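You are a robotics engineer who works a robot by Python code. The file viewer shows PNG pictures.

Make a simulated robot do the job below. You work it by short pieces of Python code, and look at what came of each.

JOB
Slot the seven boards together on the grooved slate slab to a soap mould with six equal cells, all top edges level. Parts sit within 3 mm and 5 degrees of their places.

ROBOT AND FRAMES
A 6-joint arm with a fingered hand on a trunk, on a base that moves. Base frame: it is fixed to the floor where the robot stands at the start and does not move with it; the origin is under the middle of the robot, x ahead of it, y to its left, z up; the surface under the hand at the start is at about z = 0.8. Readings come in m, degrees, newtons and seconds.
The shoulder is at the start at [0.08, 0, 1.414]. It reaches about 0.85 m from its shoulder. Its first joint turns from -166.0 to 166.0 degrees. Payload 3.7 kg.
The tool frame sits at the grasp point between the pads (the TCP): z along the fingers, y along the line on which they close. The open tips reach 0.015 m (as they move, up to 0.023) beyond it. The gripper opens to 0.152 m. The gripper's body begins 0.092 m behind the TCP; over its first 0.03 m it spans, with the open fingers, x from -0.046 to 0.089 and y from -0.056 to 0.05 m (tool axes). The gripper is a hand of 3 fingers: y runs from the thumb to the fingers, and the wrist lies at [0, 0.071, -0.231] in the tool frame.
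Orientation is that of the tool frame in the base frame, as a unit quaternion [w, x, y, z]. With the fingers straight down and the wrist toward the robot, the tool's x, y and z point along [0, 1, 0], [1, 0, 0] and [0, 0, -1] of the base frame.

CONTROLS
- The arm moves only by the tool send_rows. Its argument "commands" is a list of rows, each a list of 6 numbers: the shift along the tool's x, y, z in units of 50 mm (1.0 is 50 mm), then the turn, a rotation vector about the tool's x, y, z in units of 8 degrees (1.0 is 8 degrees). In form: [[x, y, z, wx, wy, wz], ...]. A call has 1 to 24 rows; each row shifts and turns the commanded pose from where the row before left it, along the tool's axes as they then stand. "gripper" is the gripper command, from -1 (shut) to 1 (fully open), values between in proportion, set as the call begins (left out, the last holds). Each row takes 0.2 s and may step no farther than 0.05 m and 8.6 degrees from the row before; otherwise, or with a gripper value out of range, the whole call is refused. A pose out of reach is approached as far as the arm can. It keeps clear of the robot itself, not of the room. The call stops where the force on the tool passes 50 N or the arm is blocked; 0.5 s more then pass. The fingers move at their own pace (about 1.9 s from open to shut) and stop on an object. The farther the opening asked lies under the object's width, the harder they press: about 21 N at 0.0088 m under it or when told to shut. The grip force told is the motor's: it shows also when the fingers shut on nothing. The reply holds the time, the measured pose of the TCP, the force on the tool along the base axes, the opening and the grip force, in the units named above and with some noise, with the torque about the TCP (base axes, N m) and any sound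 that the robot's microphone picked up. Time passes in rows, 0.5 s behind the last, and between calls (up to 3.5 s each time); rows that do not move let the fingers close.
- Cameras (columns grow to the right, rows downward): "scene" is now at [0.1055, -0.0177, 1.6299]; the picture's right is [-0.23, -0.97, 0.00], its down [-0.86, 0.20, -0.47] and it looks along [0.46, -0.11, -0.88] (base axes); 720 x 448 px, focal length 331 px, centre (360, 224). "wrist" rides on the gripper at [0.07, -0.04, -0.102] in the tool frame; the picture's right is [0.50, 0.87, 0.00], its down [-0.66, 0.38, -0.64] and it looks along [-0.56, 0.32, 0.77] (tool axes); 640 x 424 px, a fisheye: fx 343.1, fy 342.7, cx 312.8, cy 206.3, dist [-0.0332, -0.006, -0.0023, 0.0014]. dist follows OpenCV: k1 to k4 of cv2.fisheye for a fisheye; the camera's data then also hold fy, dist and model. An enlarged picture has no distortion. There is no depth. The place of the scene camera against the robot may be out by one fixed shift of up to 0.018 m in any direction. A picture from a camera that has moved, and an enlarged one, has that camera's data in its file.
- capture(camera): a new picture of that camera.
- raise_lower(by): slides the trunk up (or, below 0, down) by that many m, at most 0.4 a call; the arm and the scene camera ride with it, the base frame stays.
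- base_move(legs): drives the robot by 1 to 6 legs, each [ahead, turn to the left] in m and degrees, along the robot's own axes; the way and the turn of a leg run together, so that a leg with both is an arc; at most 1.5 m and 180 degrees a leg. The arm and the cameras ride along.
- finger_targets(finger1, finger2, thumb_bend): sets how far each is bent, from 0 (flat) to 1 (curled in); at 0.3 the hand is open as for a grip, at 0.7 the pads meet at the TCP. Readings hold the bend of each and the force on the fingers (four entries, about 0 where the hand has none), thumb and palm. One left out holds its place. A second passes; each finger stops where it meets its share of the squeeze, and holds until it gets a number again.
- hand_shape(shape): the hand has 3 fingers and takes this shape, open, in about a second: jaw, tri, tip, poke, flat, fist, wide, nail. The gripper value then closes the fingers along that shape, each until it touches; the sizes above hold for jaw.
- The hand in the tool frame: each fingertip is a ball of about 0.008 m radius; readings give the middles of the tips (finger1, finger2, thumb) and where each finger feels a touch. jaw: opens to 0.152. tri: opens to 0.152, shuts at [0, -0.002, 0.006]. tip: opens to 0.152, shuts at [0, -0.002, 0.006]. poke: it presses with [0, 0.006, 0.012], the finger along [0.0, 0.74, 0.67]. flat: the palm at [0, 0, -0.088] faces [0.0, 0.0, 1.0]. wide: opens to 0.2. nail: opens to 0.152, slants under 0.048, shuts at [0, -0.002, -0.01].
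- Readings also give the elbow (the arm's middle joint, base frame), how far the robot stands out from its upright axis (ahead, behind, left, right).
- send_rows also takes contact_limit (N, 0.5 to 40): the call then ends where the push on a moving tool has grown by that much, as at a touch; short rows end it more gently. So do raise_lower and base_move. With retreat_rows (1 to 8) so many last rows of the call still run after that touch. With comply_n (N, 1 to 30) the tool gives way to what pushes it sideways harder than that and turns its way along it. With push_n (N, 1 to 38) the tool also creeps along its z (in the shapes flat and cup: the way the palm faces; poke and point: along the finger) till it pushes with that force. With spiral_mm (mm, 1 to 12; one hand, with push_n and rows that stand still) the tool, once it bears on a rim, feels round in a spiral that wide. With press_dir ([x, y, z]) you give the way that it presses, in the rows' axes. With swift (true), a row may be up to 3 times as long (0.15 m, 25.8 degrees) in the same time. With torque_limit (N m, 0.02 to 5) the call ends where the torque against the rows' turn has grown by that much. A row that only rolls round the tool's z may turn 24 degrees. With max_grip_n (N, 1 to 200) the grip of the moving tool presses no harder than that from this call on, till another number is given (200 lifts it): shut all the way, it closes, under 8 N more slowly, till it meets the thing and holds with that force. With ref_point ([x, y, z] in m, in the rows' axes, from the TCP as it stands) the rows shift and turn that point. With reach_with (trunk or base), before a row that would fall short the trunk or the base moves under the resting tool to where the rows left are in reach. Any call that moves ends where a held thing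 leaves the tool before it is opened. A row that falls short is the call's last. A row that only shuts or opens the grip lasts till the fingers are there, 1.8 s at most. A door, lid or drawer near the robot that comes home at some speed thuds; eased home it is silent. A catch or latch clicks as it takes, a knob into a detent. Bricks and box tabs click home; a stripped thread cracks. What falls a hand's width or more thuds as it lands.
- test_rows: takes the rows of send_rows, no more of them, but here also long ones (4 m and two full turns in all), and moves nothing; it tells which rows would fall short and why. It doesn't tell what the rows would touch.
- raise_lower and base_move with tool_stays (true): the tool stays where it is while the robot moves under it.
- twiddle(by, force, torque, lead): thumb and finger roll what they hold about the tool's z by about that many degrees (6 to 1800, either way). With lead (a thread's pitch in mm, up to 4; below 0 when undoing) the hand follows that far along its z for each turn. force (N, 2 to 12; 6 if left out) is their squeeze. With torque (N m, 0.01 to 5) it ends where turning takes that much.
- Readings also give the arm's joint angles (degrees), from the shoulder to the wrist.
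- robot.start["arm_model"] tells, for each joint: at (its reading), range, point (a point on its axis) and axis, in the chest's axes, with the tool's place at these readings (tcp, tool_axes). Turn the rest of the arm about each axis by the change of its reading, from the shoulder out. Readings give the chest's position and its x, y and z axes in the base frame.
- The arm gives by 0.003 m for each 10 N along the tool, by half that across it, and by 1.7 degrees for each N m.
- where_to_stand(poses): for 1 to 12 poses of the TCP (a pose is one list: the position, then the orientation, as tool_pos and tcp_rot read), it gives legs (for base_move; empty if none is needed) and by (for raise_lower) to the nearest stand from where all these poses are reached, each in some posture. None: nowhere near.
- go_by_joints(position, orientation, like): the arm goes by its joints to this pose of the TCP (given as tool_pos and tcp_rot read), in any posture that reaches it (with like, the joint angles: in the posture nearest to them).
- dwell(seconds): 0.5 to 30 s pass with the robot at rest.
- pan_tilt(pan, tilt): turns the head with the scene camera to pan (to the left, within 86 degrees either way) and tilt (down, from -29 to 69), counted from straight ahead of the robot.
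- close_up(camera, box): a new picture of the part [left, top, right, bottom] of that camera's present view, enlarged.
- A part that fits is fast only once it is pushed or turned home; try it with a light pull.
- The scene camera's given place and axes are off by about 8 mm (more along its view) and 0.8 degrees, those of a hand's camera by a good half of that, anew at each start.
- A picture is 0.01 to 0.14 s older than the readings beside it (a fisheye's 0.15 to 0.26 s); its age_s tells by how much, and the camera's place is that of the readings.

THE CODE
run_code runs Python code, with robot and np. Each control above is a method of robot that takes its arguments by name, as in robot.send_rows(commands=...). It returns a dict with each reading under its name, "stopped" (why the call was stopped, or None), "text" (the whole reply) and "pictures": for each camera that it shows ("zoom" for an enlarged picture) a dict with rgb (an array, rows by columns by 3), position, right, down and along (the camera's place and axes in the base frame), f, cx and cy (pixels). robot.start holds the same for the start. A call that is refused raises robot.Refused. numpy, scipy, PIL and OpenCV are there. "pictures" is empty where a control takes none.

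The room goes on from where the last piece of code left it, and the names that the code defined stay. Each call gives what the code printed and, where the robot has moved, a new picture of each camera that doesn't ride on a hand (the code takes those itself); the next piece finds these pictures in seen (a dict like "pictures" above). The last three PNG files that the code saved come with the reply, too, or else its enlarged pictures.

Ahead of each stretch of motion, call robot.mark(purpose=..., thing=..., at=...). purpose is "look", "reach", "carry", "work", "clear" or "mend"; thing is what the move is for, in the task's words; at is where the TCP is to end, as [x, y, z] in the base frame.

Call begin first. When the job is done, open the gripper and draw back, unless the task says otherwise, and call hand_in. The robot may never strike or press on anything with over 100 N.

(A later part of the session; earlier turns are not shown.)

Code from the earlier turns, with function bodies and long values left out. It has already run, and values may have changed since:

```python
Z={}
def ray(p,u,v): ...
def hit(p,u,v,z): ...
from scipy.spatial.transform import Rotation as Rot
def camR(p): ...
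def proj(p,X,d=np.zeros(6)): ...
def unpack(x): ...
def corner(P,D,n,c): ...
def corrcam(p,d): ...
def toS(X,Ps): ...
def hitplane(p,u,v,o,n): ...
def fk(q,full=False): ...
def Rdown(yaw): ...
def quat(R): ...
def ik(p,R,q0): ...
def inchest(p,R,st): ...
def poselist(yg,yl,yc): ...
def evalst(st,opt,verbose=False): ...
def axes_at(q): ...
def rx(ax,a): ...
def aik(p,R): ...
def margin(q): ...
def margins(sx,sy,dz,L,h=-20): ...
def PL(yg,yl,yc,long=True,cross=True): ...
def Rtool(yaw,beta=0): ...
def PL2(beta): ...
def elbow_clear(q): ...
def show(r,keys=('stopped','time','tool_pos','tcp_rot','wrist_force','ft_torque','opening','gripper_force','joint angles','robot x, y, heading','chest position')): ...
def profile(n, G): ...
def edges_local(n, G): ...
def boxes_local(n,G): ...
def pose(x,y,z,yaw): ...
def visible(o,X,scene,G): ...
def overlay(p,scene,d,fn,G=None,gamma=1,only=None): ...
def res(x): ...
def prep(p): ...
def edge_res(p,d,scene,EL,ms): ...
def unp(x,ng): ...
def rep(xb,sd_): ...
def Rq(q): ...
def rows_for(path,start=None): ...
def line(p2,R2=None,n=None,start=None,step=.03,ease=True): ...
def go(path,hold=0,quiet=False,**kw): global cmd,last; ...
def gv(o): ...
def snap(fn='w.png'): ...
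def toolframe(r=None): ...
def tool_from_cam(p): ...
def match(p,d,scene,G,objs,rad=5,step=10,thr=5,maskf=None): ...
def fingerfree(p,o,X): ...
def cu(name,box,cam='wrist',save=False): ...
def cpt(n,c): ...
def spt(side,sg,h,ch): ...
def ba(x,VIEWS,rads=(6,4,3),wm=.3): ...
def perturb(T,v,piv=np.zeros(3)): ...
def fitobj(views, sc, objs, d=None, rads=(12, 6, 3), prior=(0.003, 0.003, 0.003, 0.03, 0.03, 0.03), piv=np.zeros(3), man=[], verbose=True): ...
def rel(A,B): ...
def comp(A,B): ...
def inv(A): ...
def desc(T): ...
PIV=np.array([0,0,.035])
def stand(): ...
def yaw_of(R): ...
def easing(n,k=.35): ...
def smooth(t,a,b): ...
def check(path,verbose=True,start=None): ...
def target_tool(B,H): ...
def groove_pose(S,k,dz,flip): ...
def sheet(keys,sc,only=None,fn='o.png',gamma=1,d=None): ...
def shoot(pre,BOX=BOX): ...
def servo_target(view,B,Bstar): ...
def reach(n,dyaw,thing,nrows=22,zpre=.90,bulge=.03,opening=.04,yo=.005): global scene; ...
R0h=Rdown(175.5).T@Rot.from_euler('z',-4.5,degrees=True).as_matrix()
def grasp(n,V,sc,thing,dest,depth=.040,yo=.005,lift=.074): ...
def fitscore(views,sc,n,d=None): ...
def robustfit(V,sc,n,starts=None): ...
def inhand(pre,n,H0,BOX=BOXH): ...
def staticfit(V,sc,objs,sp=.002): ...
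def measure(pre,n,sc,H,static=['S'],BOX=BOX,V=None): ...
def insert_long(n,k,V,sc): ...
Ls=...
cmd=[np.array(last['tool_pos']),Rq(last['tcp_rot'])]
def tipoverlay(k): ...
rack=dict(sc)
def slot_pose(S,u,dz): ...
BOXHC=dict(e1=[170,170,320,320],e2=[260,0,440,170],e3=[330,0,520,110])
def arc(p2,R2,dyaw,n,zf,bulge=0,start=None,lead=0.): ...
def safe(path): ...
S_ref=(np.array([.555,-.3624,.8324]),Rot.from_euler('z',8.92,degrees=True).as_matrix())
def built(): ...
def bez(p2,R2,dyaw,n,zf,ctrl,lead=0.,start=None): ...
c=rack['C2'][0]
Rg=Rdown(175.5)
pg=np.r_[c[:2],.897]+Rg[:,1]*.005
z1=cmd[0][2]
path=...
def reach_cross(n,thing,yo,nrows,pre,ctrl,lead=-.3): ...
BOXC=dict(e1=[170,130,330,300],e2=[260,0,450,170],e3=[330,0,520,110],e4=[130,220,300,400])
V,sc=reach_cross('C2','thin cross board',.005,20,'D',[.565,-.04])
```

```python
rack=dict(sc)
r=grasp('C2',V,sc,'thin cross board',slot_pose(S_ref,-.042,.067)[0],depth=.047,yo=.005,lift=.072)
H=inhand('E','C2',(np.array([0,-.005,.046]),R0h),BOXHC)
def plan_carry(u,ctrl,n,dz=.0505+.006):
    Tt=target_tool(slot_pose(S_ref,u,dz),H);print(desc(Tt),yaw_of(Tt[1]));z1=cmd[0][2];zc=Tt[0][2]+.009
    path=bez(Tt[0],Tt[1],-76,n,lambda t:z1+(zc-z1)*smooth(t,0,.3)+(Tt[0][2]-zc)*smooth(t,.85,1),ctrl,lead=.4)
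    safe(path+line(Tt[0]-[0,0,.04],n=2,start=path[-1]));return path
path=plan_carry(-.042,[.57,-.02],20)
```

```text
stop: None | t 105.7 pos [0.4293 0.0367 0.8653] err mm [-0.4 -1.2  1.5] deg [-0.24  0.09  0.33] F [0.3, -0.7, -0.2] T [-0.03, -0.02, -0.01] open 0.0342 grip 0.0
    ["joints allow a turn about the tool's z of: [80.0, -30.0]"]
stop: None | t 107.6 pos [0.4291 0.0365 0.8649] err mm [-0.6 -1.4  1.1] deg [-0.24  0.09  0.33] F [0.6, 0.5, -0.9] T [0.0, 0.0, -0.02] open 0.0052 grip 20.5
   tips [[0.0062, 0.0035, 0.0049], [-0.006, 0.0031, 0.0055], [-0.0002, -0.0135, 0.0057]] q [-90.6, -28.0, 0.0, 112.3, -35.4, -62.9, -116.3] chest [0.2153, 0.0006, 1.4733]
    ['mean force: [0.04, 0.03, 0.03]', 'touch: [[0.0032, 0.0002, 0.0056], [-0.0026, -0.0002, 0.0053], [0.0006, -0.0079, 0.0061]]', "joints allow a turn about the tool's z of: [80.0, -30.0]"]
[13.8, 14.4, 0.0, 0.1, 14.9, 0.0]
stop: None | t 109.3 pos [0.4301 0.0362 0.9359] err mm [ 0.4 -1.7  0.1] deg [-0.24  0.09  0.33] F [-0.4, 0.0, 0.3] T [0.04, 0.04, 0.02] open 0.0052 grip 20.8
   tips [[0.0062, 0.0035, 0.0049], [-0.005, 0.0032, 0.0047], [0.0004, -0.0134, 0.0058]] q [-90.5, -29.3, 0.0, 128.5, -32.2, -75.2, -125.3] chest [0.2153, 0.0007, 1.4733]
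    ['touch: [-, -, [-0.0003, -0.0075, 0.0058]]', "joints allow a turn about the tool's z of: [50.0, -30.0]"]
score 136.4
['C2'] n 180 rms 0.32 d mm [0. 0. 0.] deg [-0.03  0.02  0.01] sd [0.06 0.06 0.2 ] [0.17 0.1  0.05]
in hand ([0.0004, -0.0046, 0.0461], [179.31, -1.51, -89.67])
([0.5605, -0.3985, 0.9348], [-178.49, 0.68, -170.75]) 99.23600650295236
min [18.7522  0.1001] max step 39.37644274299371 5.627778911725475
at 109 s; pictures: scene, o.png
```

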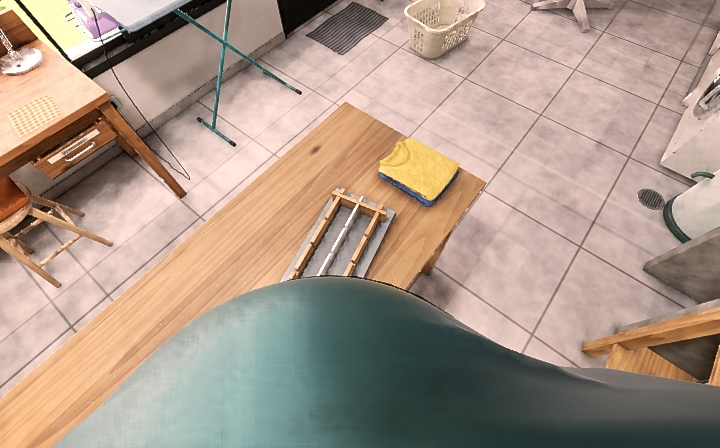

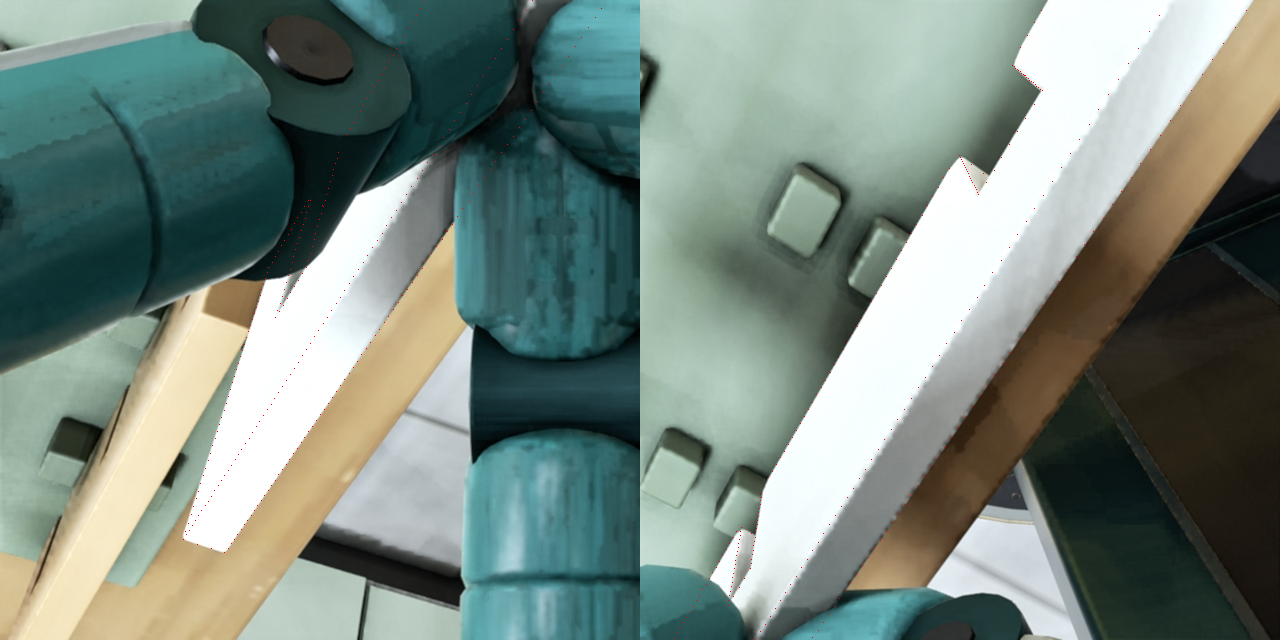

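```python
r=go(path,hold=2)
BOXX=dict(e1=[150,160,320,330],e2=[220,0,420,170],e3=[330,0,520,110],e6=[70,0,260,170],e7=[420,20,620,190])
sc=built();ST=list(sc)
V,sc,H=measure('F','C2',sc,H,static=ST,BOX=BOXX)
sheet([V[0],V[1],V[2],V[3]],sc)
```

```text
stop: None | t 114.1 pos [ 0.5607 -0.4002  0.9342] err mm [ 0.2 -1.7 -0.6] deg [-0.08  0.56 -0.19] F [0.1, -0.5, -0.1] T [0.01, -0.03, 0.01] open 0.0052 grip 21.0
   tips [[0.0062, 0.0035, 0.0049], [-0.005, 0.0032, 0.0047], [0.0004, -0.0134, 0.0058]] q [3.1, 14.6, 0.0, 85.2, -25.0, -66.2, -140.7] chest [0.2154, 0.0005, 1.4733]
    ['mean force: [0.02, -0.05, -0.15]', 'touch: [-, -, [0.0005, -0.0083, 0.0057]]', "joints allow a turn about the tool's z of: [320.0, -20.0]"]
score 137.8
['C2'] n 184 rms 0.31 d mm [-0. -0.  0.] deg [0. 0. 0.] sd [0.07 0.07 0.25] [0.19 0.11 0.05]
score 321.0
['S', 'L1', 'L2', 'L3', 'C1'] n 533 rms 0.42 d mm [0.1 0.  0. ] deg [ 0.02 -0.06 -0.01] sd [0.07 0.05 0.11] [0.07 0.08 0.02]
slab ([0.5555, -0.3616, 0.8322], [0.02, -0.21, 9.02]) 
board in slab ([-0.0005, -0.0442, 0.0563], [-0.83, 0.14, -90.26]) 
in hand ([0.0003, -0.0046, 0.0459], [179.06, -1.71, -89.63])
at 114 s; pictures: scene, o.png
```

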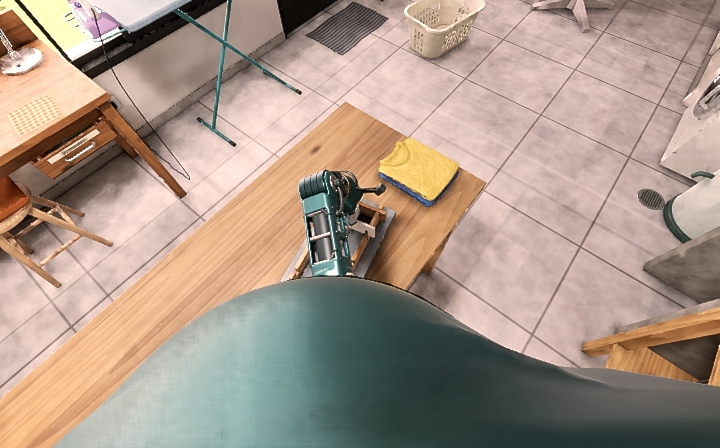

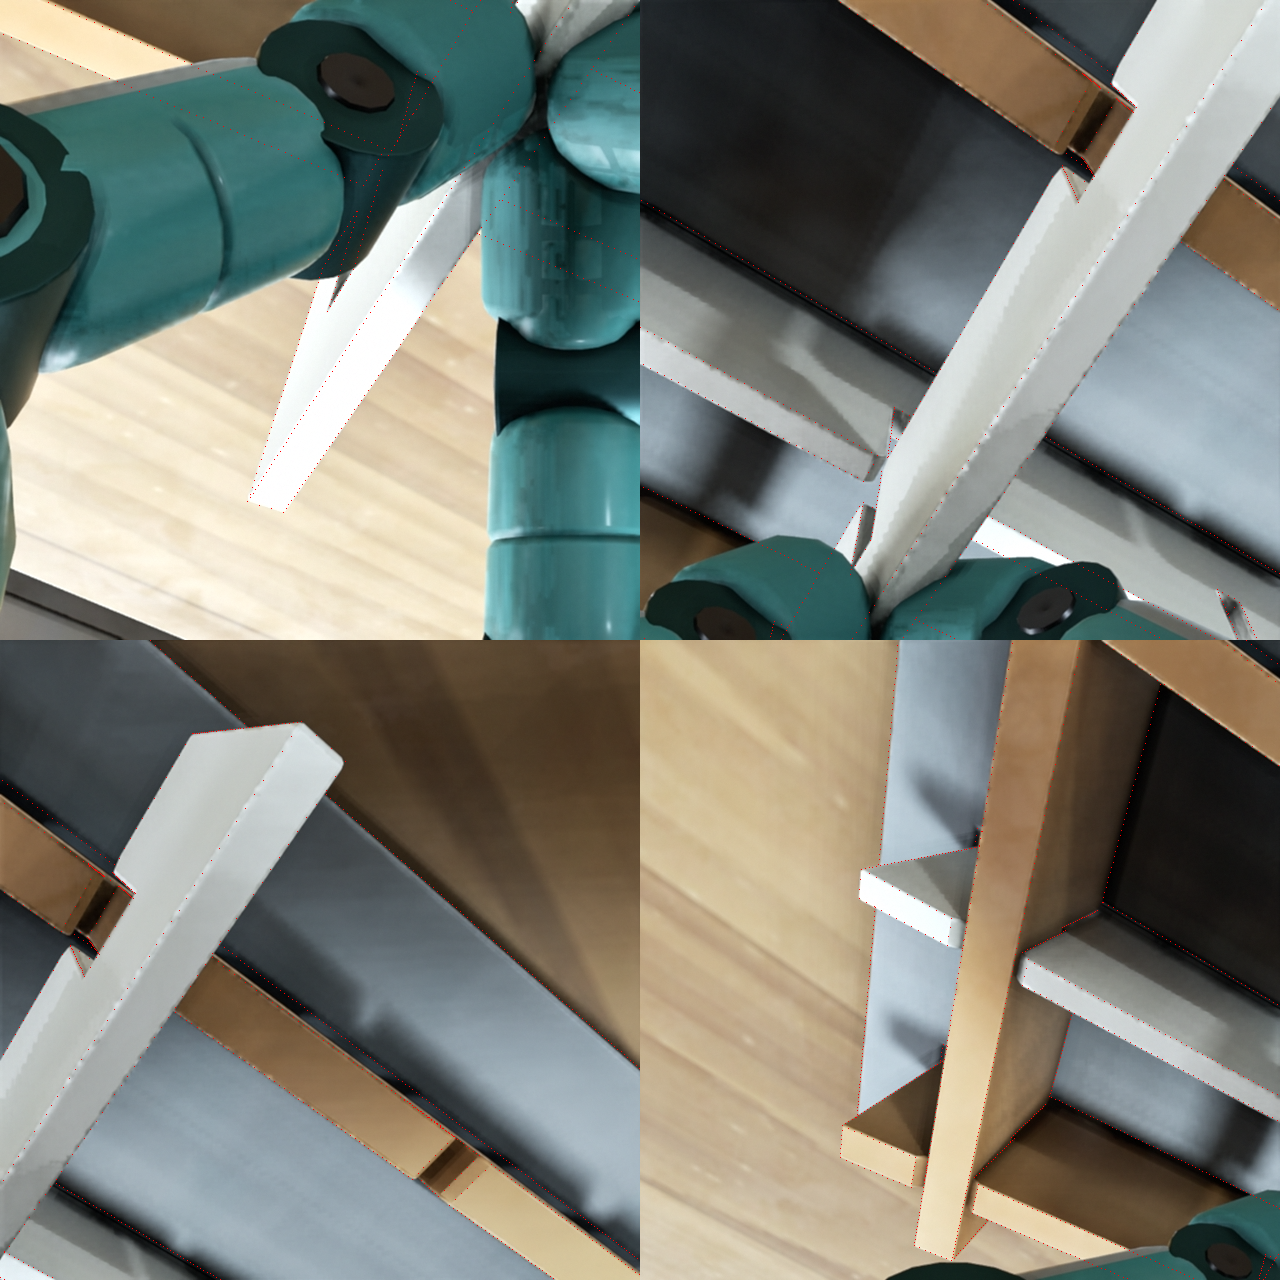

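```python
def aim(n,V,sc,u,dz,rg=.6):
    Bs=slot_pose(sc['S'],u,dz);B=sc[n];rv=Rot.from_matrix(B[1].T@Bs[1]).as_rotvec()
    R2=B[1]@Rot.from_rotvec(rv*rg).as_matrix();pv=np.array([0,0,.012])
    return servo_target(V[0],B,(Bs[0]+Bs[1]@pv-R2@pv,R2))
def lower1(n,V,sc,u):
    T=aim(n,V,sc,u,.052);path=line(*T,n=2,ease=False);path+=line(T[0]+[0,0,-.023],n=3,start=path[-1],ease=False)
    return go(path,hold=2,contact_limit=4)
r=lower1('C2',V,sc,-.042)
V,sc,H=measure('G','C2',sc,H,static=ST,BOX=BOXX)
sheet([V[0],V[1]],sc)
```

```text
stop: None | t 116.1 pos [ 0.5615 -0.3981  0.908 ] err mm [ 1.2 -1.5  0.4] deg [-0.24  0.14  0.13] F [-0.1, 0.0, -0.2] T [0.01, 0.03, -0.01] open 0.0052 grip 20.2
   tips [[0.0062, 0.0035, 0.0049], [-0.005, 0.0032, 0.0047], [0.0004, -0.0134, 0.0058]] q [3.2, 14.0, 0.0, 80.4, -25.6, -60.5, -138.3] chest [0.2153, 0.0008, 1.4733]
    ['mean force: [0.15, 0.27, -0.46]', 'touch: [-, -, [0.0001, -0.0074, 0.0065]]', "joints allow a turn about the tool's z of: [130.0, -20.0]"]
score 124.9
['C2'] n 184 rms 0.34 d mm [-0.  -0.  -0.1] deg [ 0.05  0.02 -0.01] sd [0.07 0.07 0.28] [0.22 0.11 0.05]
score 286.0
['S', 'L1', 'L2', 'L3', 'C1'] n 473 rms 0.41 d mm [-0. -0.  0.] deg [-0.01  0.03  0.01] sd [0.07 0.04 0.09] [0.05 0.08 0.02]
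slab ([0.5549, -0.3612, 0.8335], [0.07, -0.1, 9.11]) 
board in slab ([0.0012, -0.0429, 0.0303], [-0.14, 0.6, -90.18]) 
in hand ([0.0004, -0.0042, 0.0458], [178.89, -2.31, -89.35])
at 116 s; pictures: scene, o.png
```

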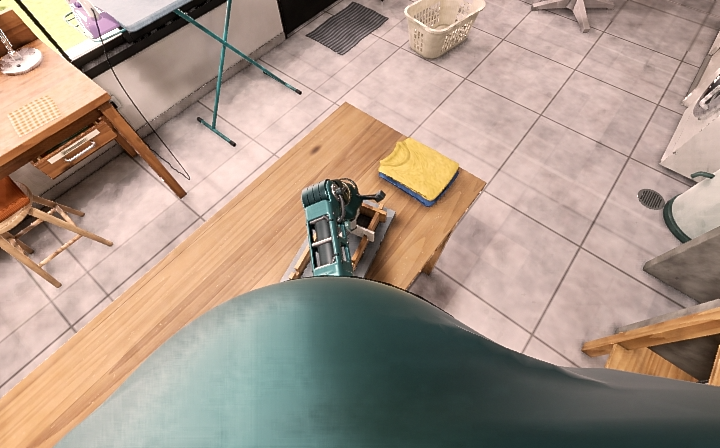

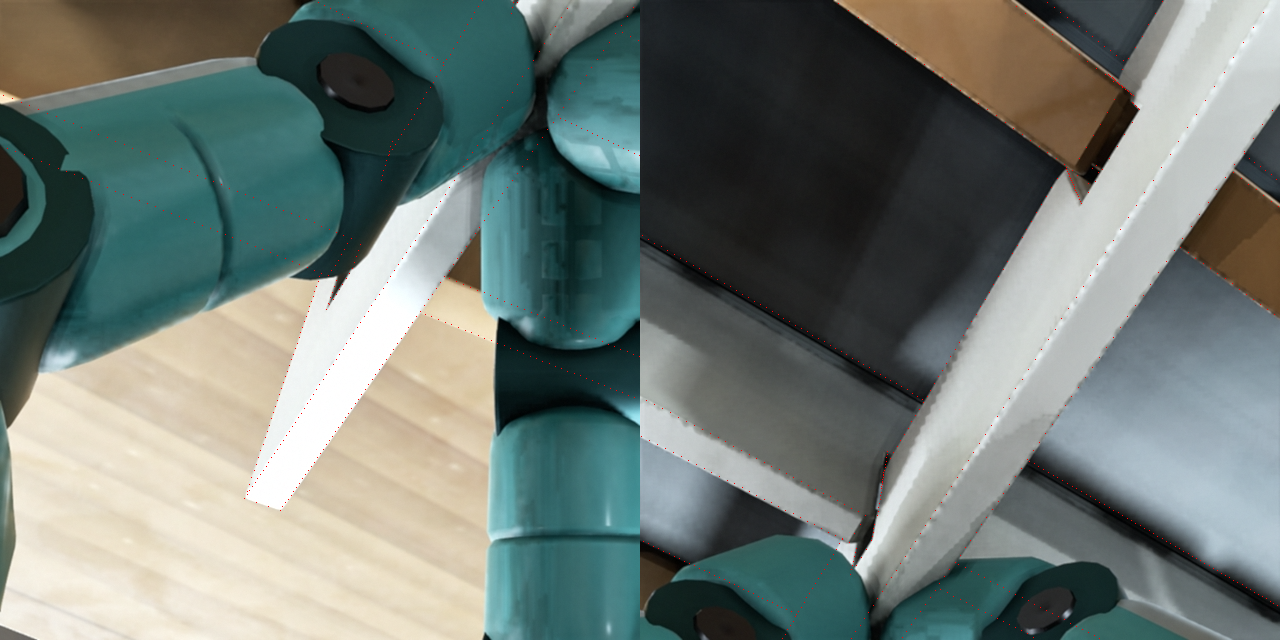

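```python
def lower2(n,V,sc,u,H):
    T=aim(n,V,sc,u,.0268,rg=.5);zend=.0505+.0143-H[0][2]
    path=line(*T,n=2,ease=False);path+=line(T[0]+[0,0,zend-.0268],n=4,start=path[-1],ease=False)
    return go(path,hold=2,contact_limit=3)
r=lower2('C2',V,sc,-.042,H)
V,sc,H=measure('H','C2',sc,H,static=ST,BOX=BOXX)
sheet([V[0],V[1]],sc)
```

```text
stop: None | t 118.0 pos [ 0.5591 -0.398   0.8952] err mm [ 0.2 -2.  -1. ] deg [0.04 0.37 0.04] F [0.0, -1.0, 0.4] T [0.0, 0.01, 0.01] open 0.0052 grip 20.9
   tips [[0.0062, 0.0035, 0.0049], [-0.005, 0.0032, 0.0047], [0.0004, -0.0134, 0.0058]] q [3.2, 13.8, 0.0, 78.0, -26.2, -58.2, -137.1] chest [0.2154, 0.0005, 1.4733]
    ['mean force: [0.12, -0.68, -0.31]', 'touch: [-, -, [-0.0001, -0.0078, 0.0061]]', "joints allow a turn about the tool's z of: [120.0, -20.0]"]
score 107.3
['C2'] n 134 rms 0.27 d mm [-0. -0. -0.] deg [ 0.02 -0.   -0.  ] sd [0.07 0.08 0.25] [0.19 0.12 0.06]
score 260.7
['S', 'L1', 'L2', 'L3', 'C1'] n 441 rms 0.42 d mm [-0. -0. -0.] deg [ 0.    0.01 -0.01] sd [0.07 0.04 0.08] [0.05 0.07 0.02]
slab ([0.5546, -0.3625, 0.8329], [0.04, -0.04, 8.99]) 
board in slab ([0.0001, -0.0423, 0.0182], [0.35, -0.3, -90.19]) 
in hand ([0.0001, -0.0048, 0.046], [179.39, -1.48, -89.28])
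at 118 s; pictures: scene, o.png
```

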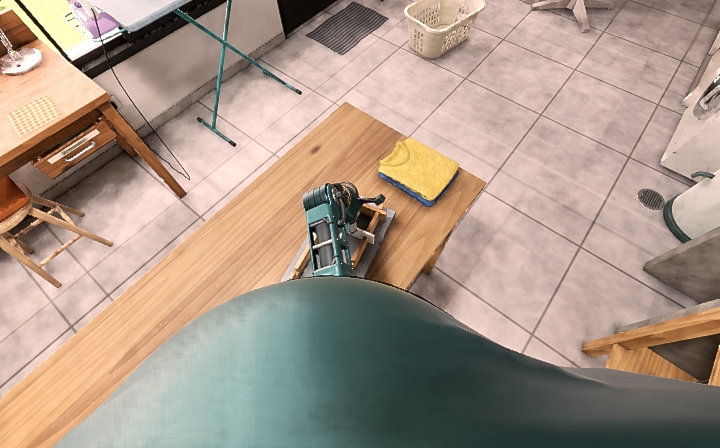

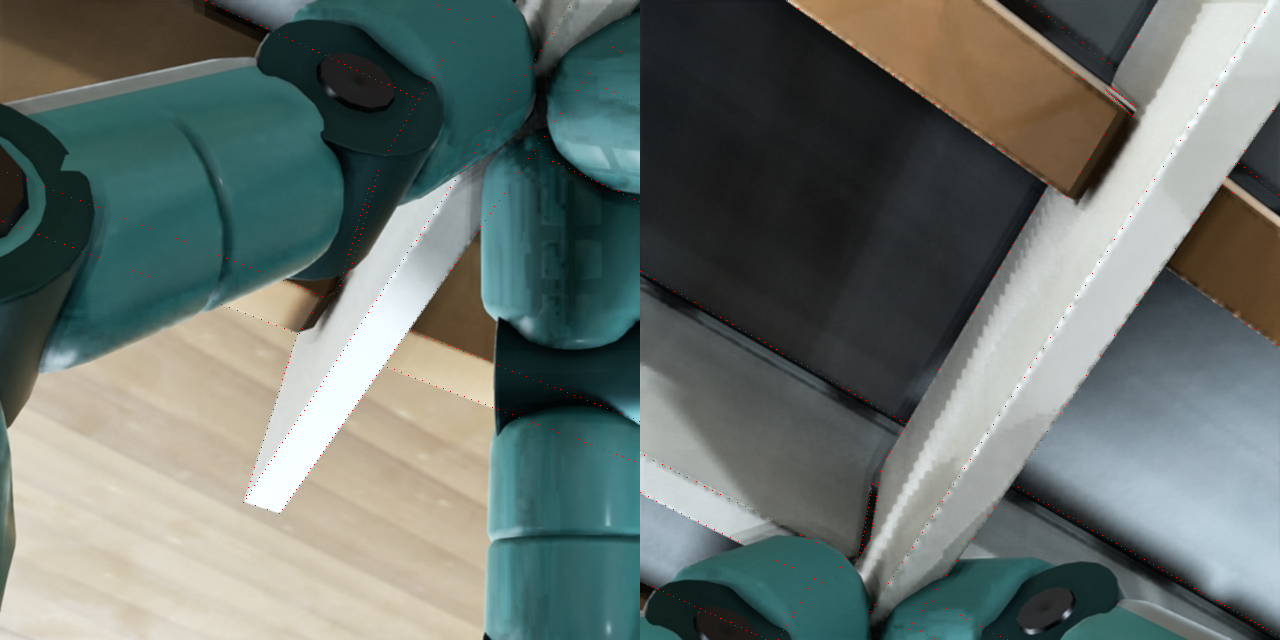

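```python
def release(n,u,thing,pre,sc,opening=.02):
    robot.mark(purpose='clear',thing=thing,at=[float(cmd[0][0]),float(cmd[0][1]),0.92])
    go([tuple(cmd)]+line([cmd[0][0],cmd[0][1],.92],n=3),hold=2,gripper=gv(opening))
    Ls[n]=(np.array([0,u-.0004,.0005]),Rot.from_euler('z',-90,degrees=True).as_matrix())
    V=shoot(pre,BOXX);snap();sc=built();sc=staticfit(V,sc,list(sc));s2=dict(sc)
    for k in Ls: s2=fitobj(V,s2,[k],rads=(8,4,3),piv=PIV,prior=(.001,.001,.002,.01,.02,.005),verbose=False);print(k,desc(rel(sc['S'],s2[k])),round(fitscore(V,s2,k)))
    sheet([V[0],V[1],V[2],V[3]],s2);return V,s2
V,sc=release('C2',-.042,'thin cross board','I',sc)
```

```text
stop: None | t 120.2 pos [ 0.5591 -0.3972  0.9187] err mm [ 0.2 -1.2 -1.3] deg [0.04 0.37 0.15] F [0.1, -0.2, 0.0] T [0.02, -0.02, 0.0] open 0.0207 grip 0.0
   tips [[0.0143, 0.0087, 0.0057], [-0.0163, 0.0092, 0.0063], [-0.0003, -0.0184, 0.0057]] q [3.2, 13.4, 0.0, 83.5, -25.0, -62.8, -139.7] chest [0.2153, 0.0005, 1.4733]
    ['mean force: [-0.15, 0.16, 0.55]', "joints allow a turn about the tool's z of: [320.0, -20.0]"]
score 339.6
['S', 'L1', 'L2', 'L3', 'C1', 'C2'] n 604 rms 0.45 d mm [-0.1  0.   0.1] deg [0.02 0.03 0.03] sd [0.06 0.04 0.09] [0.05 0.06 0.02]
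L1 ([0.0005, -0.0004, -0.0053], [0.12, 0.3, 179.92]) 58
L2 ([0.0622, -0.0004, -0.005], [-0.11, 0.32, -180.0]) 46
L3 ([-0.0632, -0.0016, -0.0034], [0.68, -1.11, 179.87]) 158
C1 ([-0.0002, -0.1283, 0.001], [-0.02, -0.29, -89.93]) 54
C2 ([-0.0001, -0.0427, 0.0006], [0.03, -0.4, -90.12]) 69
at 120 s; pictures: scene, w.png, o.png
```

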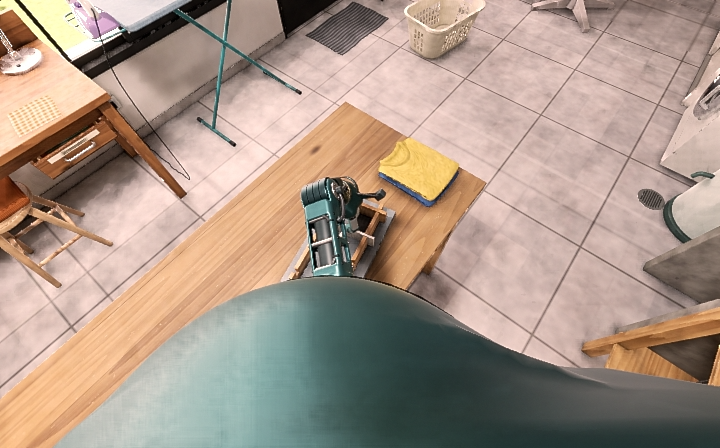

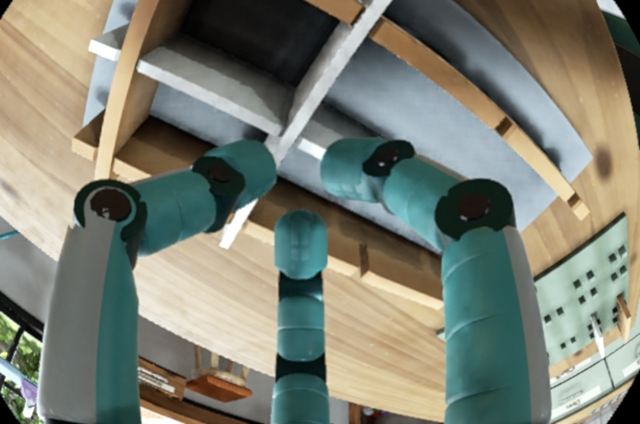

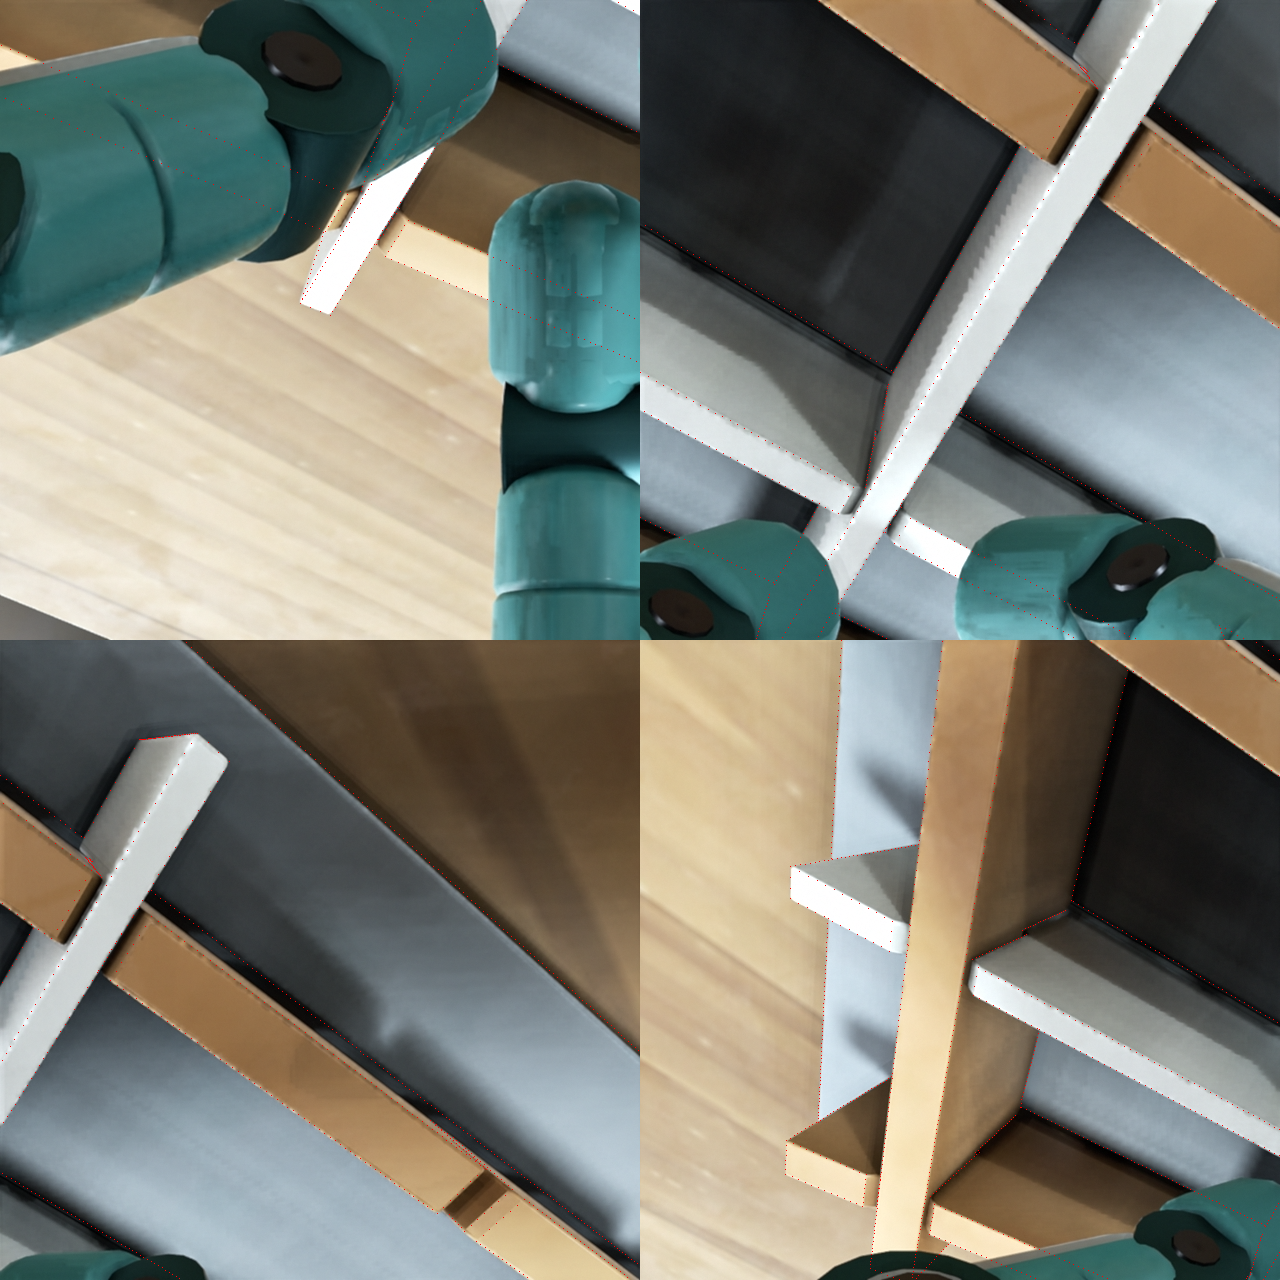

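```python
cu('J1',[480,100,600,230]);cu('J2',[330,0,430,70])
sb=built();sb=staticfit(V+['J1'],sb,list(sb))
s2=dict(sb)
for pr in((.0005,.0005,.002,.01,.02,.003),(.002,.002,.003,.02,.03,.01)):
    s2=fitobj(V+['J1','J2'],sb,['L3'],rads=(8,4,3),piv=np.zeros(3),prior=pr);print(desc(rel(sb['S'],s2['L3'])),fitscore(V+['J1','J2'],s2,'L3'),fitscore(V+['J1','J2'],sb,'L3'))
sheet(['J1','J2'],sb)
```

```text
score 416.0
['S', 'L1', 'L2', 'L3', 'C1', 'C2'] n 735 rms 0.44 d mm [-0.1 -0.   0. ] deg [-0.02  0.05  0.01] sd [0.05 0.04 0.06] [0.04 0.06 0.02]
['L3'] n 456 rms 0.45 d mm [0.1 0.5 1. ] deg [ 0.4   0.11 -0.08] sd [0.17 0.15 0.25] [0.1  0.18 0.02]
([-0.0621, -0.0009, -0.0042], [0.4, 0.11, 179.92]) 261.28565706459756 228.87144163088536
['L3'] n 447 rms 0.40 d mm [1.4 1.7 2.5] deg [ 0.8  -1.17 -0.11] sd [0.13 0.16 0.24] [0.09 0.14 0.02]
([-0.0634, -0.0021, -0.0027], [0.8, -1.17, 179.89]) 294.19038835331764 228.87144163088536
at 120 s; pictures: o.png
```

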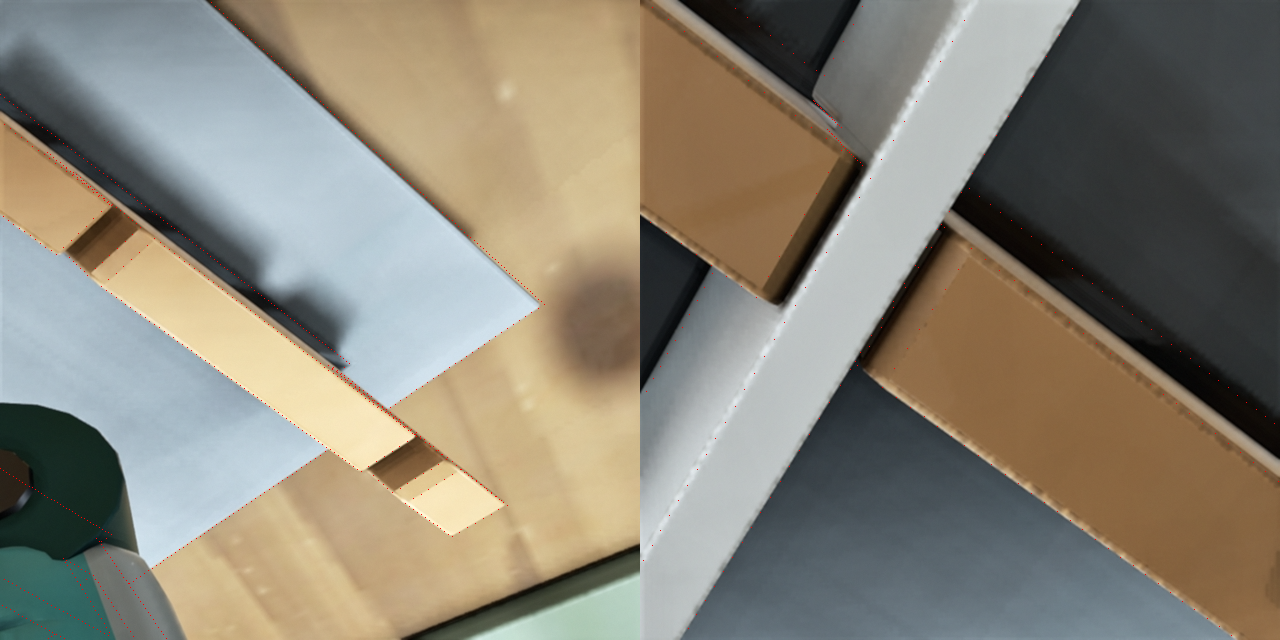

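```python
rack.pop('C2')
V,sc=reach_cross('C3','thin cross board',.005,19,'K',[.58,-.05],lead=-.2)
```

```text
min [30.0557  0.1195] max step 40.16661299516411 5.210044843027175
stop: None | t 124.5 pos [0.5059 0.2406 0.8955] err mm [-0.7 -0.6 -1.5] deg [-0.23  0.25  0.04] F [0.6, -0.3, -0.6] T [0.01, -0.01, -0.03] open 0.0346 grip 0.1
   tips [[0.0221, 0.0118, 0.0059], [-0.0218, 0.0135, 0.0064], [0.0002, -0.0246, 0.0062]] q [-103.4, 7.1, 0.0, 87.7, -36.5, -78.9, -112.1] chest [0.2154, 0.0007, 1.4733]
    ['mean force: [-0.05, -0.19, 0.34]', "joints allow a turn about the tool's z of: [70.0, -50.0]"]
score 259.9
['C3', 'C4'] n 353 rms 0.34 d mm [-0.  0.  0.] deg [ 0.03 -0.   -0.  ] sd [0.06 0.04 0.14] [0.09 0.08 0.04]
['C3'] n 221 rms 0.28 d mm [-0.1 -0.1 -0.4] deg [ 0.2  -0.21 -0.  ] sd [0.05 0.07 0.21] [0.16 0.11 0.05]
([0.511, 0.2412, 0.817], [0.36, -0.35, -4.6]) ([-0.0018, -0.0048, 0.0782], [-179.46, 0.67, -89.73])
at 125 s; pictures: scene, w.png, o.png
```

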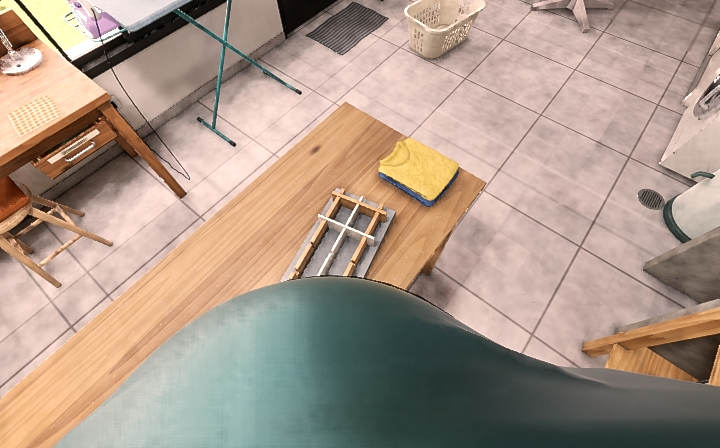

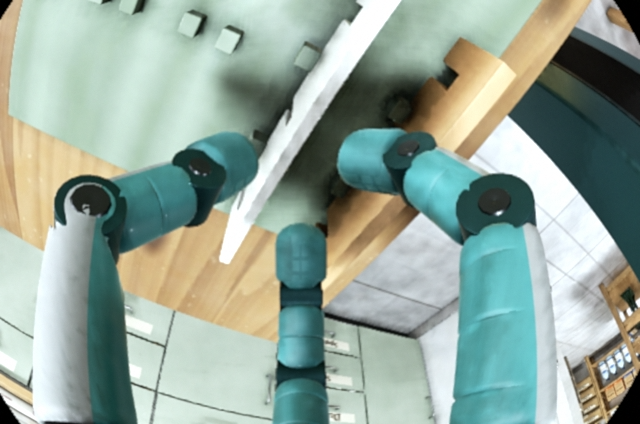

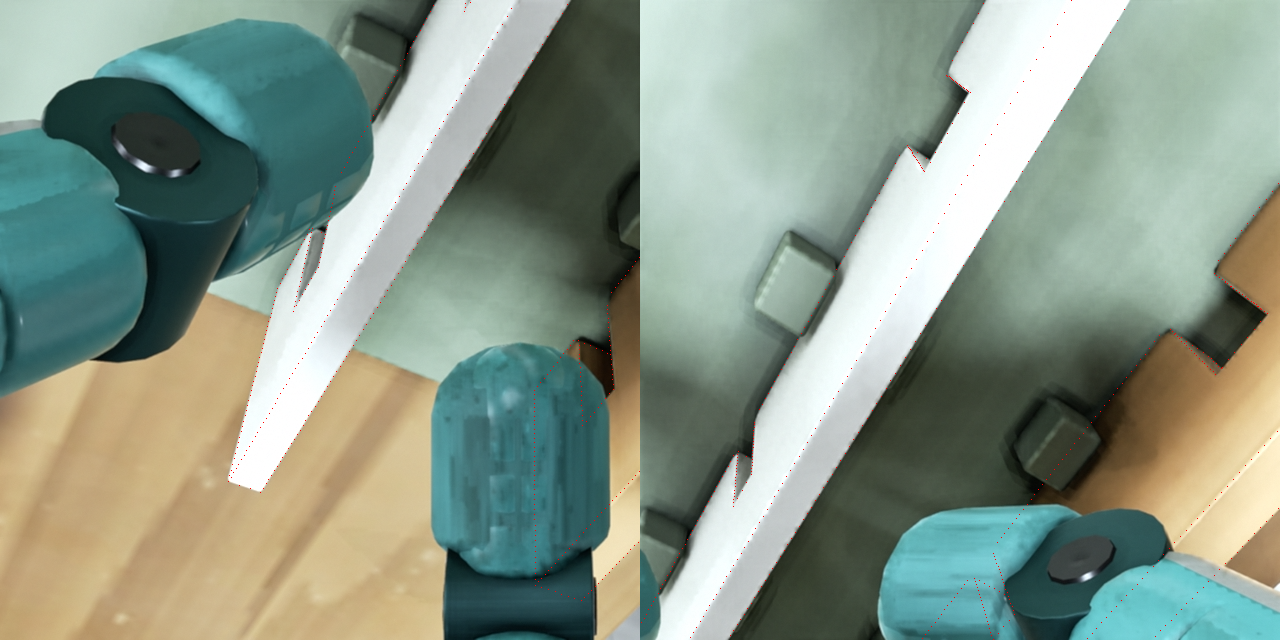

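```python
rack=dict(sc)
r=grasp('C3',V,sc,'thin cross board',slot_pose(S_ref,.042,.067)[0],depth=.047,yo=.005,lift=.072)
H=inhand('L','C3',(np.array([0,-.005,.046]),R0h),BOXHC)
assert np.linalg.norm(H[0]-[0,-.005,.046])<.003 and np.degrees(Rot.from_matrix(H[1]@R0h.T).magnitude())<4
path=plan_carry(.042,[.58,-.02],19)
r=go(path,hold=2)
sc=built();ST=list(sc)
V,sc,H=measure('M','C3',sc,H,static=ST,BOX=BOXX)
sheet([V[0],V[1],V[2],V[3]],sc)
```

```text
stop: None | t 125.7 pos [0.5059 0.2418 0.8665] err mm [-0.7 -1.1  0.7] deg [-0.15  0.33  0.31] F [-0.3, 0.0, -0.6] T [-0.03, 0.01, 0.03] open 0.0346 grip 0.1
    ["joints allow a turn about the tool's z of: [290.0, -50.0]"]
stop: None | t 127.6 pos [0.5058 0.2415 0.866 ] err mm [-0.8 -1.4  0.2] deg [-0.15  0.33  0.31] F [0.2, 0.6, -0.1] T [0.0, 0.03, -0.03] open 0.0069 grip 21.2
   tips [[0.0052, 0.0034, 0.0059], [-0.0058, 0.0026, 0.0039], [0.0005, -0.0134, 0.0064]] q [-103.5, 8.0, 0.0, 79.8, -37.6, -73.4, -107.5] chest [0.2155, 0.0008, 1.4733]
    ['mean force: [0.21, -0.06, 0.44]', 'touch: [[0.0033, -0.0002, 0.0051], [-0.004, -0.0002, 0.0055], [-0.001, -0.0087, 0.0062]]', "joints allow a turn about the tool's z of: [290.0, -50.0]"]
[18.1, 17.1, 0.0, 0.1, 21.1, 0.0]
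stop: None | t 129.3 pos [0.5067 0.2422 0.9356] err mm [ 0.1 -0.7 -2.2] deg [-0.15  0.33  0.31] F [0.3, 0.5, -0.9] T [0.02, -0.03, 0.03] open 0.0071 grip 21.0
   tips [[0.0052, 0.0034, 0.0059], [-0.0058, 0.0026, 0.0039], [0.0005, -0.0134, 0.0064]] q [-103.6, 7.5, 0.0, 96.0, -35.9, -86.0, -117.0] chest [0.2153, 0.0007, 1.4733]
    ['touch: [[0.0034, 0.0006, 0.0052], -, [-0.0002, -0.0081, 0.0065]]', "joints allow a turn about the tool's z of: [50.0, -50.0]"]
score 135.9
['C3'] n 174 rms 0.29 d mm [0. 0. 0.] deg [-0.02  0.01  0.01] sd [0.06 0.06 0.2 ] [0.16 0.1  0.05]
in hand ([0.0004, -0.0049, 0.0462], [179.31, -1.05, -89.76])
([0.5475, -0.3156, 0.935], [-178.95, 0.68, -170.84]) 99.143874003019
min [21.8587  0.1237] max step 34.88926642810036 5.950214780284185
stop: None | t 133.7 pos [ 0.5474 -0.3169  0.9349] err mm [-0.1 -1.3 -0.1] deg [-0.29  0.28  0.13] F [0.0, -0.2, -0.5] T [0.0, 0.01, -0.01] open 0.0071 grip 20.6
   tips [[0.0057, 0.0026, 0.0039], [-0.0061, 0.0033, 0.0032], [0.0005, -0.0134, 0.0064]] q [-5.6, 3.8, 0.0, 99.8, -28.5, -73.5, -134.7] chest [0.2154, 0.0006, 1.4733]
    ['mean force: [-0.22, -0.06, -0.39]', 'touch: [-, -, [-0.0001, -0.0088, 0.0059]]', "joints allow a turn about the tool's z of: [70.0, -30.0]"]
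score 142.0
['C3'] n 189 rms 0.31 d mm [0. 0. 0.] deg [-0.  0.  0.] sd [0.07 0.07 0.25] [0.19 0.11 0.05]
score 305.8
['S', 'L1', 'L2', 'L3', 'C1', 'C2'] n 518 rms 0.43 d mm [-0. -0.  0.] deg [-0.02  0.04 -0.  ] sd [0.07 0.05 0.09] [0.06 0.08 0.02]
slab ([0.5551, -0.3619, 0.8322], [-0.26, 0.16, 8.99]) 
board in slab ([-0.0004, 0.0385, 0.0558], [-0.51, 0.17, -89.95]) 
in hand ([0.0005, -0.005, 0.0459], [178.79, -1.16, -89.78])
at 134 s; pictures: scene, o.png
```

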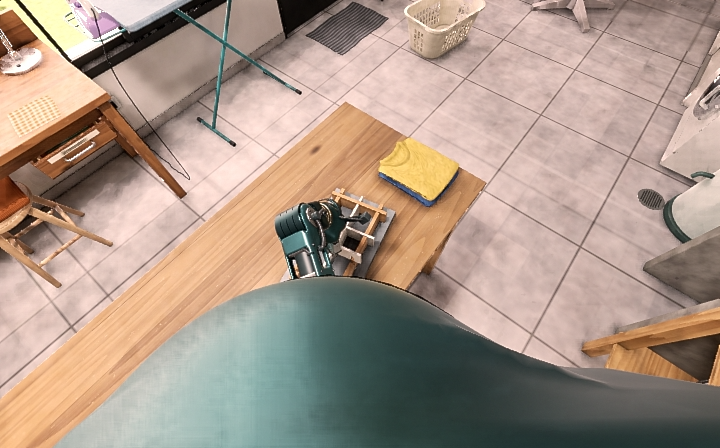

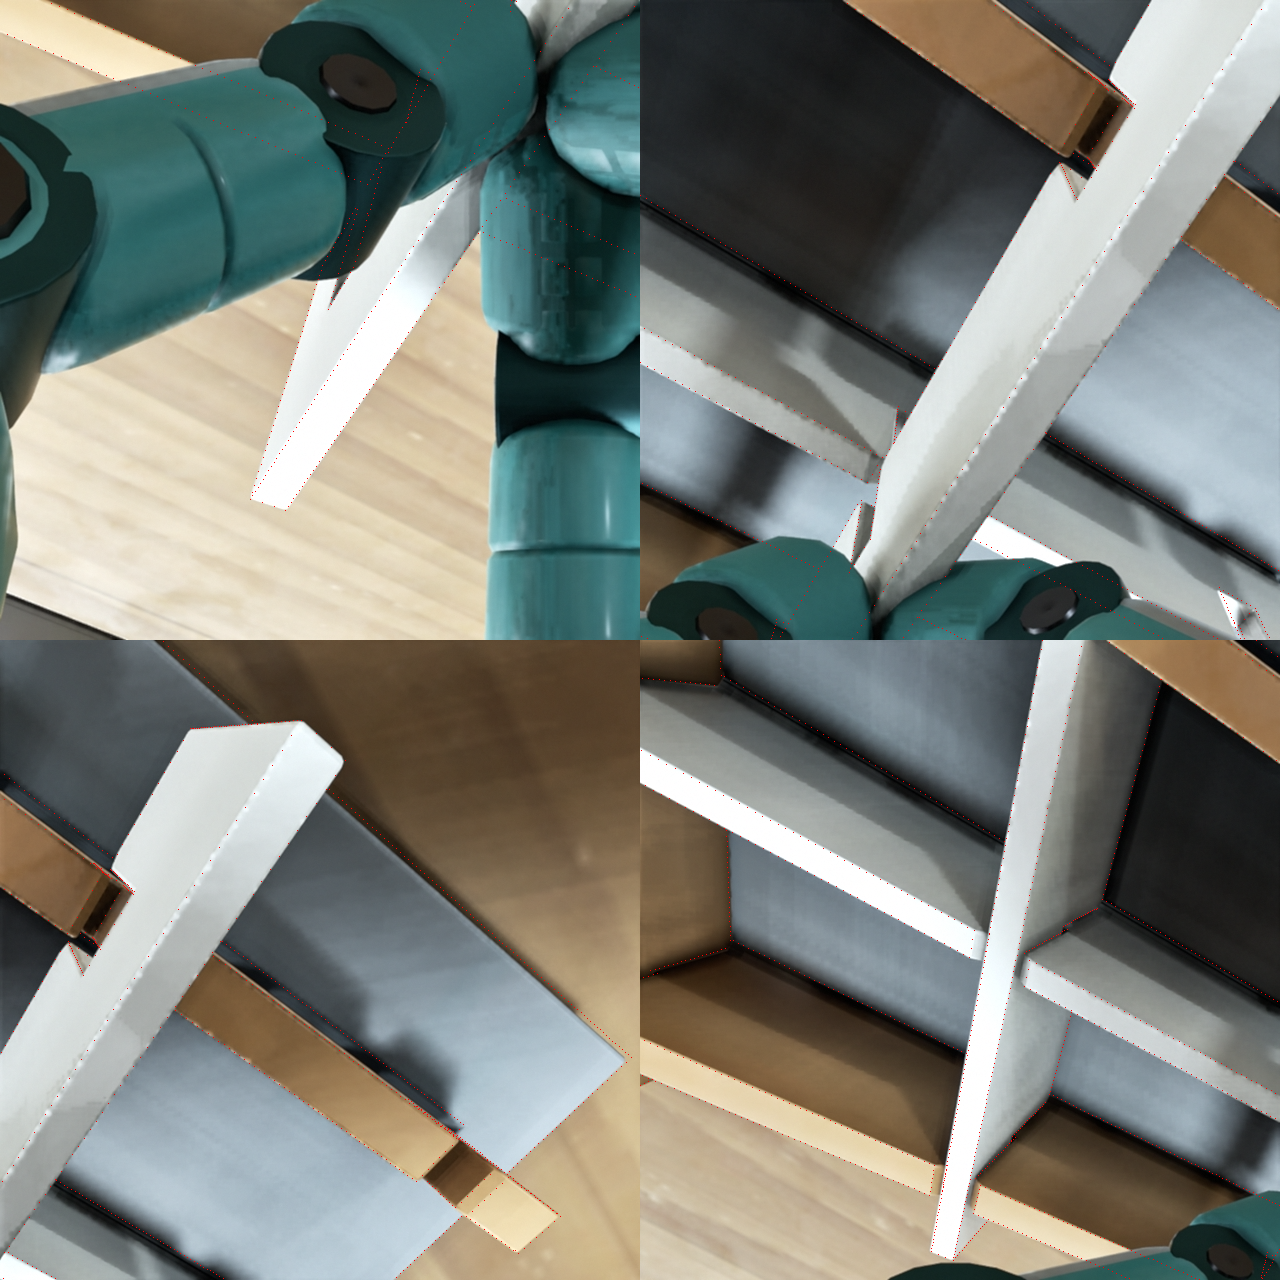

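```python
def near(n,sc,u):
    B=rel(slot_pose(sc['S'],u,0),sc[n]);return np.abs(B[0][:2]).max()<.0025 and np.degrees(Rot.from_matrix(B[1]).magnitude())<2
r=lower1('C3',V,sc,.042);assert r['stopped'] is None
V,sc,H=measure('N','C3',sc,H,static=ST,BOX=BOXX)
assert near('C3',sc,.042)
r=lower2('C3',V,sc,.042,H)
V,sc,H=measure('P','C3',sc,H,static=ST,BOX=BOXX)
sheet([V[0],V[1]],sc)
```

```text
stop: None | t 135.7 pos [ 0.5454 -0.3133  0.9078] err mm [-1.8 -0.8 -0.3] deg [-0.24  0.6   0.16] F [-0.3, -1.4, -1.6] T [-0.02, -0.03, 0.05] open 0.0072 grip 21.2
   tips [[0.0051, 0.0027, 0.0041], [-0.0061, 0.0033, 0.0032], [0.0005, -0.0134, 0.0064]] q [-6.2, 3.2, 0.0, 94.8, -29.7, -68.9, -131.3] chest [0.2153, 0.0005, 1.4733]
    ['mean force: [-0.49, -0.46, -0.17]', 'touch: [-, -, [-0.0002, -0.0082, 0.0058]]', "joints allow a turn about the tool's z of: [80.0, -30.0]"]
score 124.9
['C3'] n 168 rms 0.33 d mm [ 0. -0. -0.] deg [ 0.  0. -0.] sd [0.07 0.06 0.25] [0.19 0.12 0.05]
score 273.8
['S', 'L1', 'L2', 'L3', 'C1', 'C2'] n 425 rms 0.38 d mm [-0. -0.  0.] deg [-0.    0.03 -0.  ] sd [0.07 0.05 0.09] [0.06 0.08 0.02]
slab ([0.5544, -0.3626, 0.8322], [-0.16, 0.18, 9.02]) 
board in slab ([0.0006, 0.0428, 0.0304], [-1.19, -0.27, -89.34]) 
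in hand ([0.001, -0.0053, 0.046], [178.23, -0.76, -90.34])
stop: None | t 137.4 pos [ 0.5458 -0.3155  0.8958] err mm [-0.5 -1.5 -0.8] deg [-0.04  0.28  0.05] F [0.2, -0.2, 0.7] T [0.01, 0.0, 0.0] open 0.0072 grip 21.0
   tips [[0.0051, 0.0027, 0.0041], [-0.0061, 0.0033, 0.0032], [0.0005, -0.0134, 0.0064]] q [-5.3, 3.1, 0.0, 92.4, -29.4, -66.1, -130.0] chest [0.2153, 0.0006, 1.4733]
    ['mean force: [0.26, 0.33, -0.59]', 'touch: [-, -, [0.0, -0.0076, 0.0055]]', "joints allow a turn about the tool's z of: [90.0, -30.0]"]
score 97.7
['C3'] n 136 rms 0.31 d mm [ 0. -0. -0.] deg [ 0.01  0.01 -0.  ] sd [0.07 0.07 0.26] [0.19 0.12 0.06]
score 241.5
['S', 'L1', 'L2', 'L3', 'C1', 'C2'] n 407 rms 0.43 d mm [ 0.  0. -0.] deg [0.01 0.01 0.01] sd [0.06 0.05 0.08] [0.06 0.07 0.03]
slab ([0.5544, -0.3615, 0.8335], [-0.03, 0.01, 9.0]) 
board in slab ([0.0003, 0.0414, 0.0176], [-0.05, 0.21, -90.09]) 
in hand ([0.0007, -0.005, 0.046], [178.63, -1.12, -90.01])
at 137 s; pictures: scene, o.png
```

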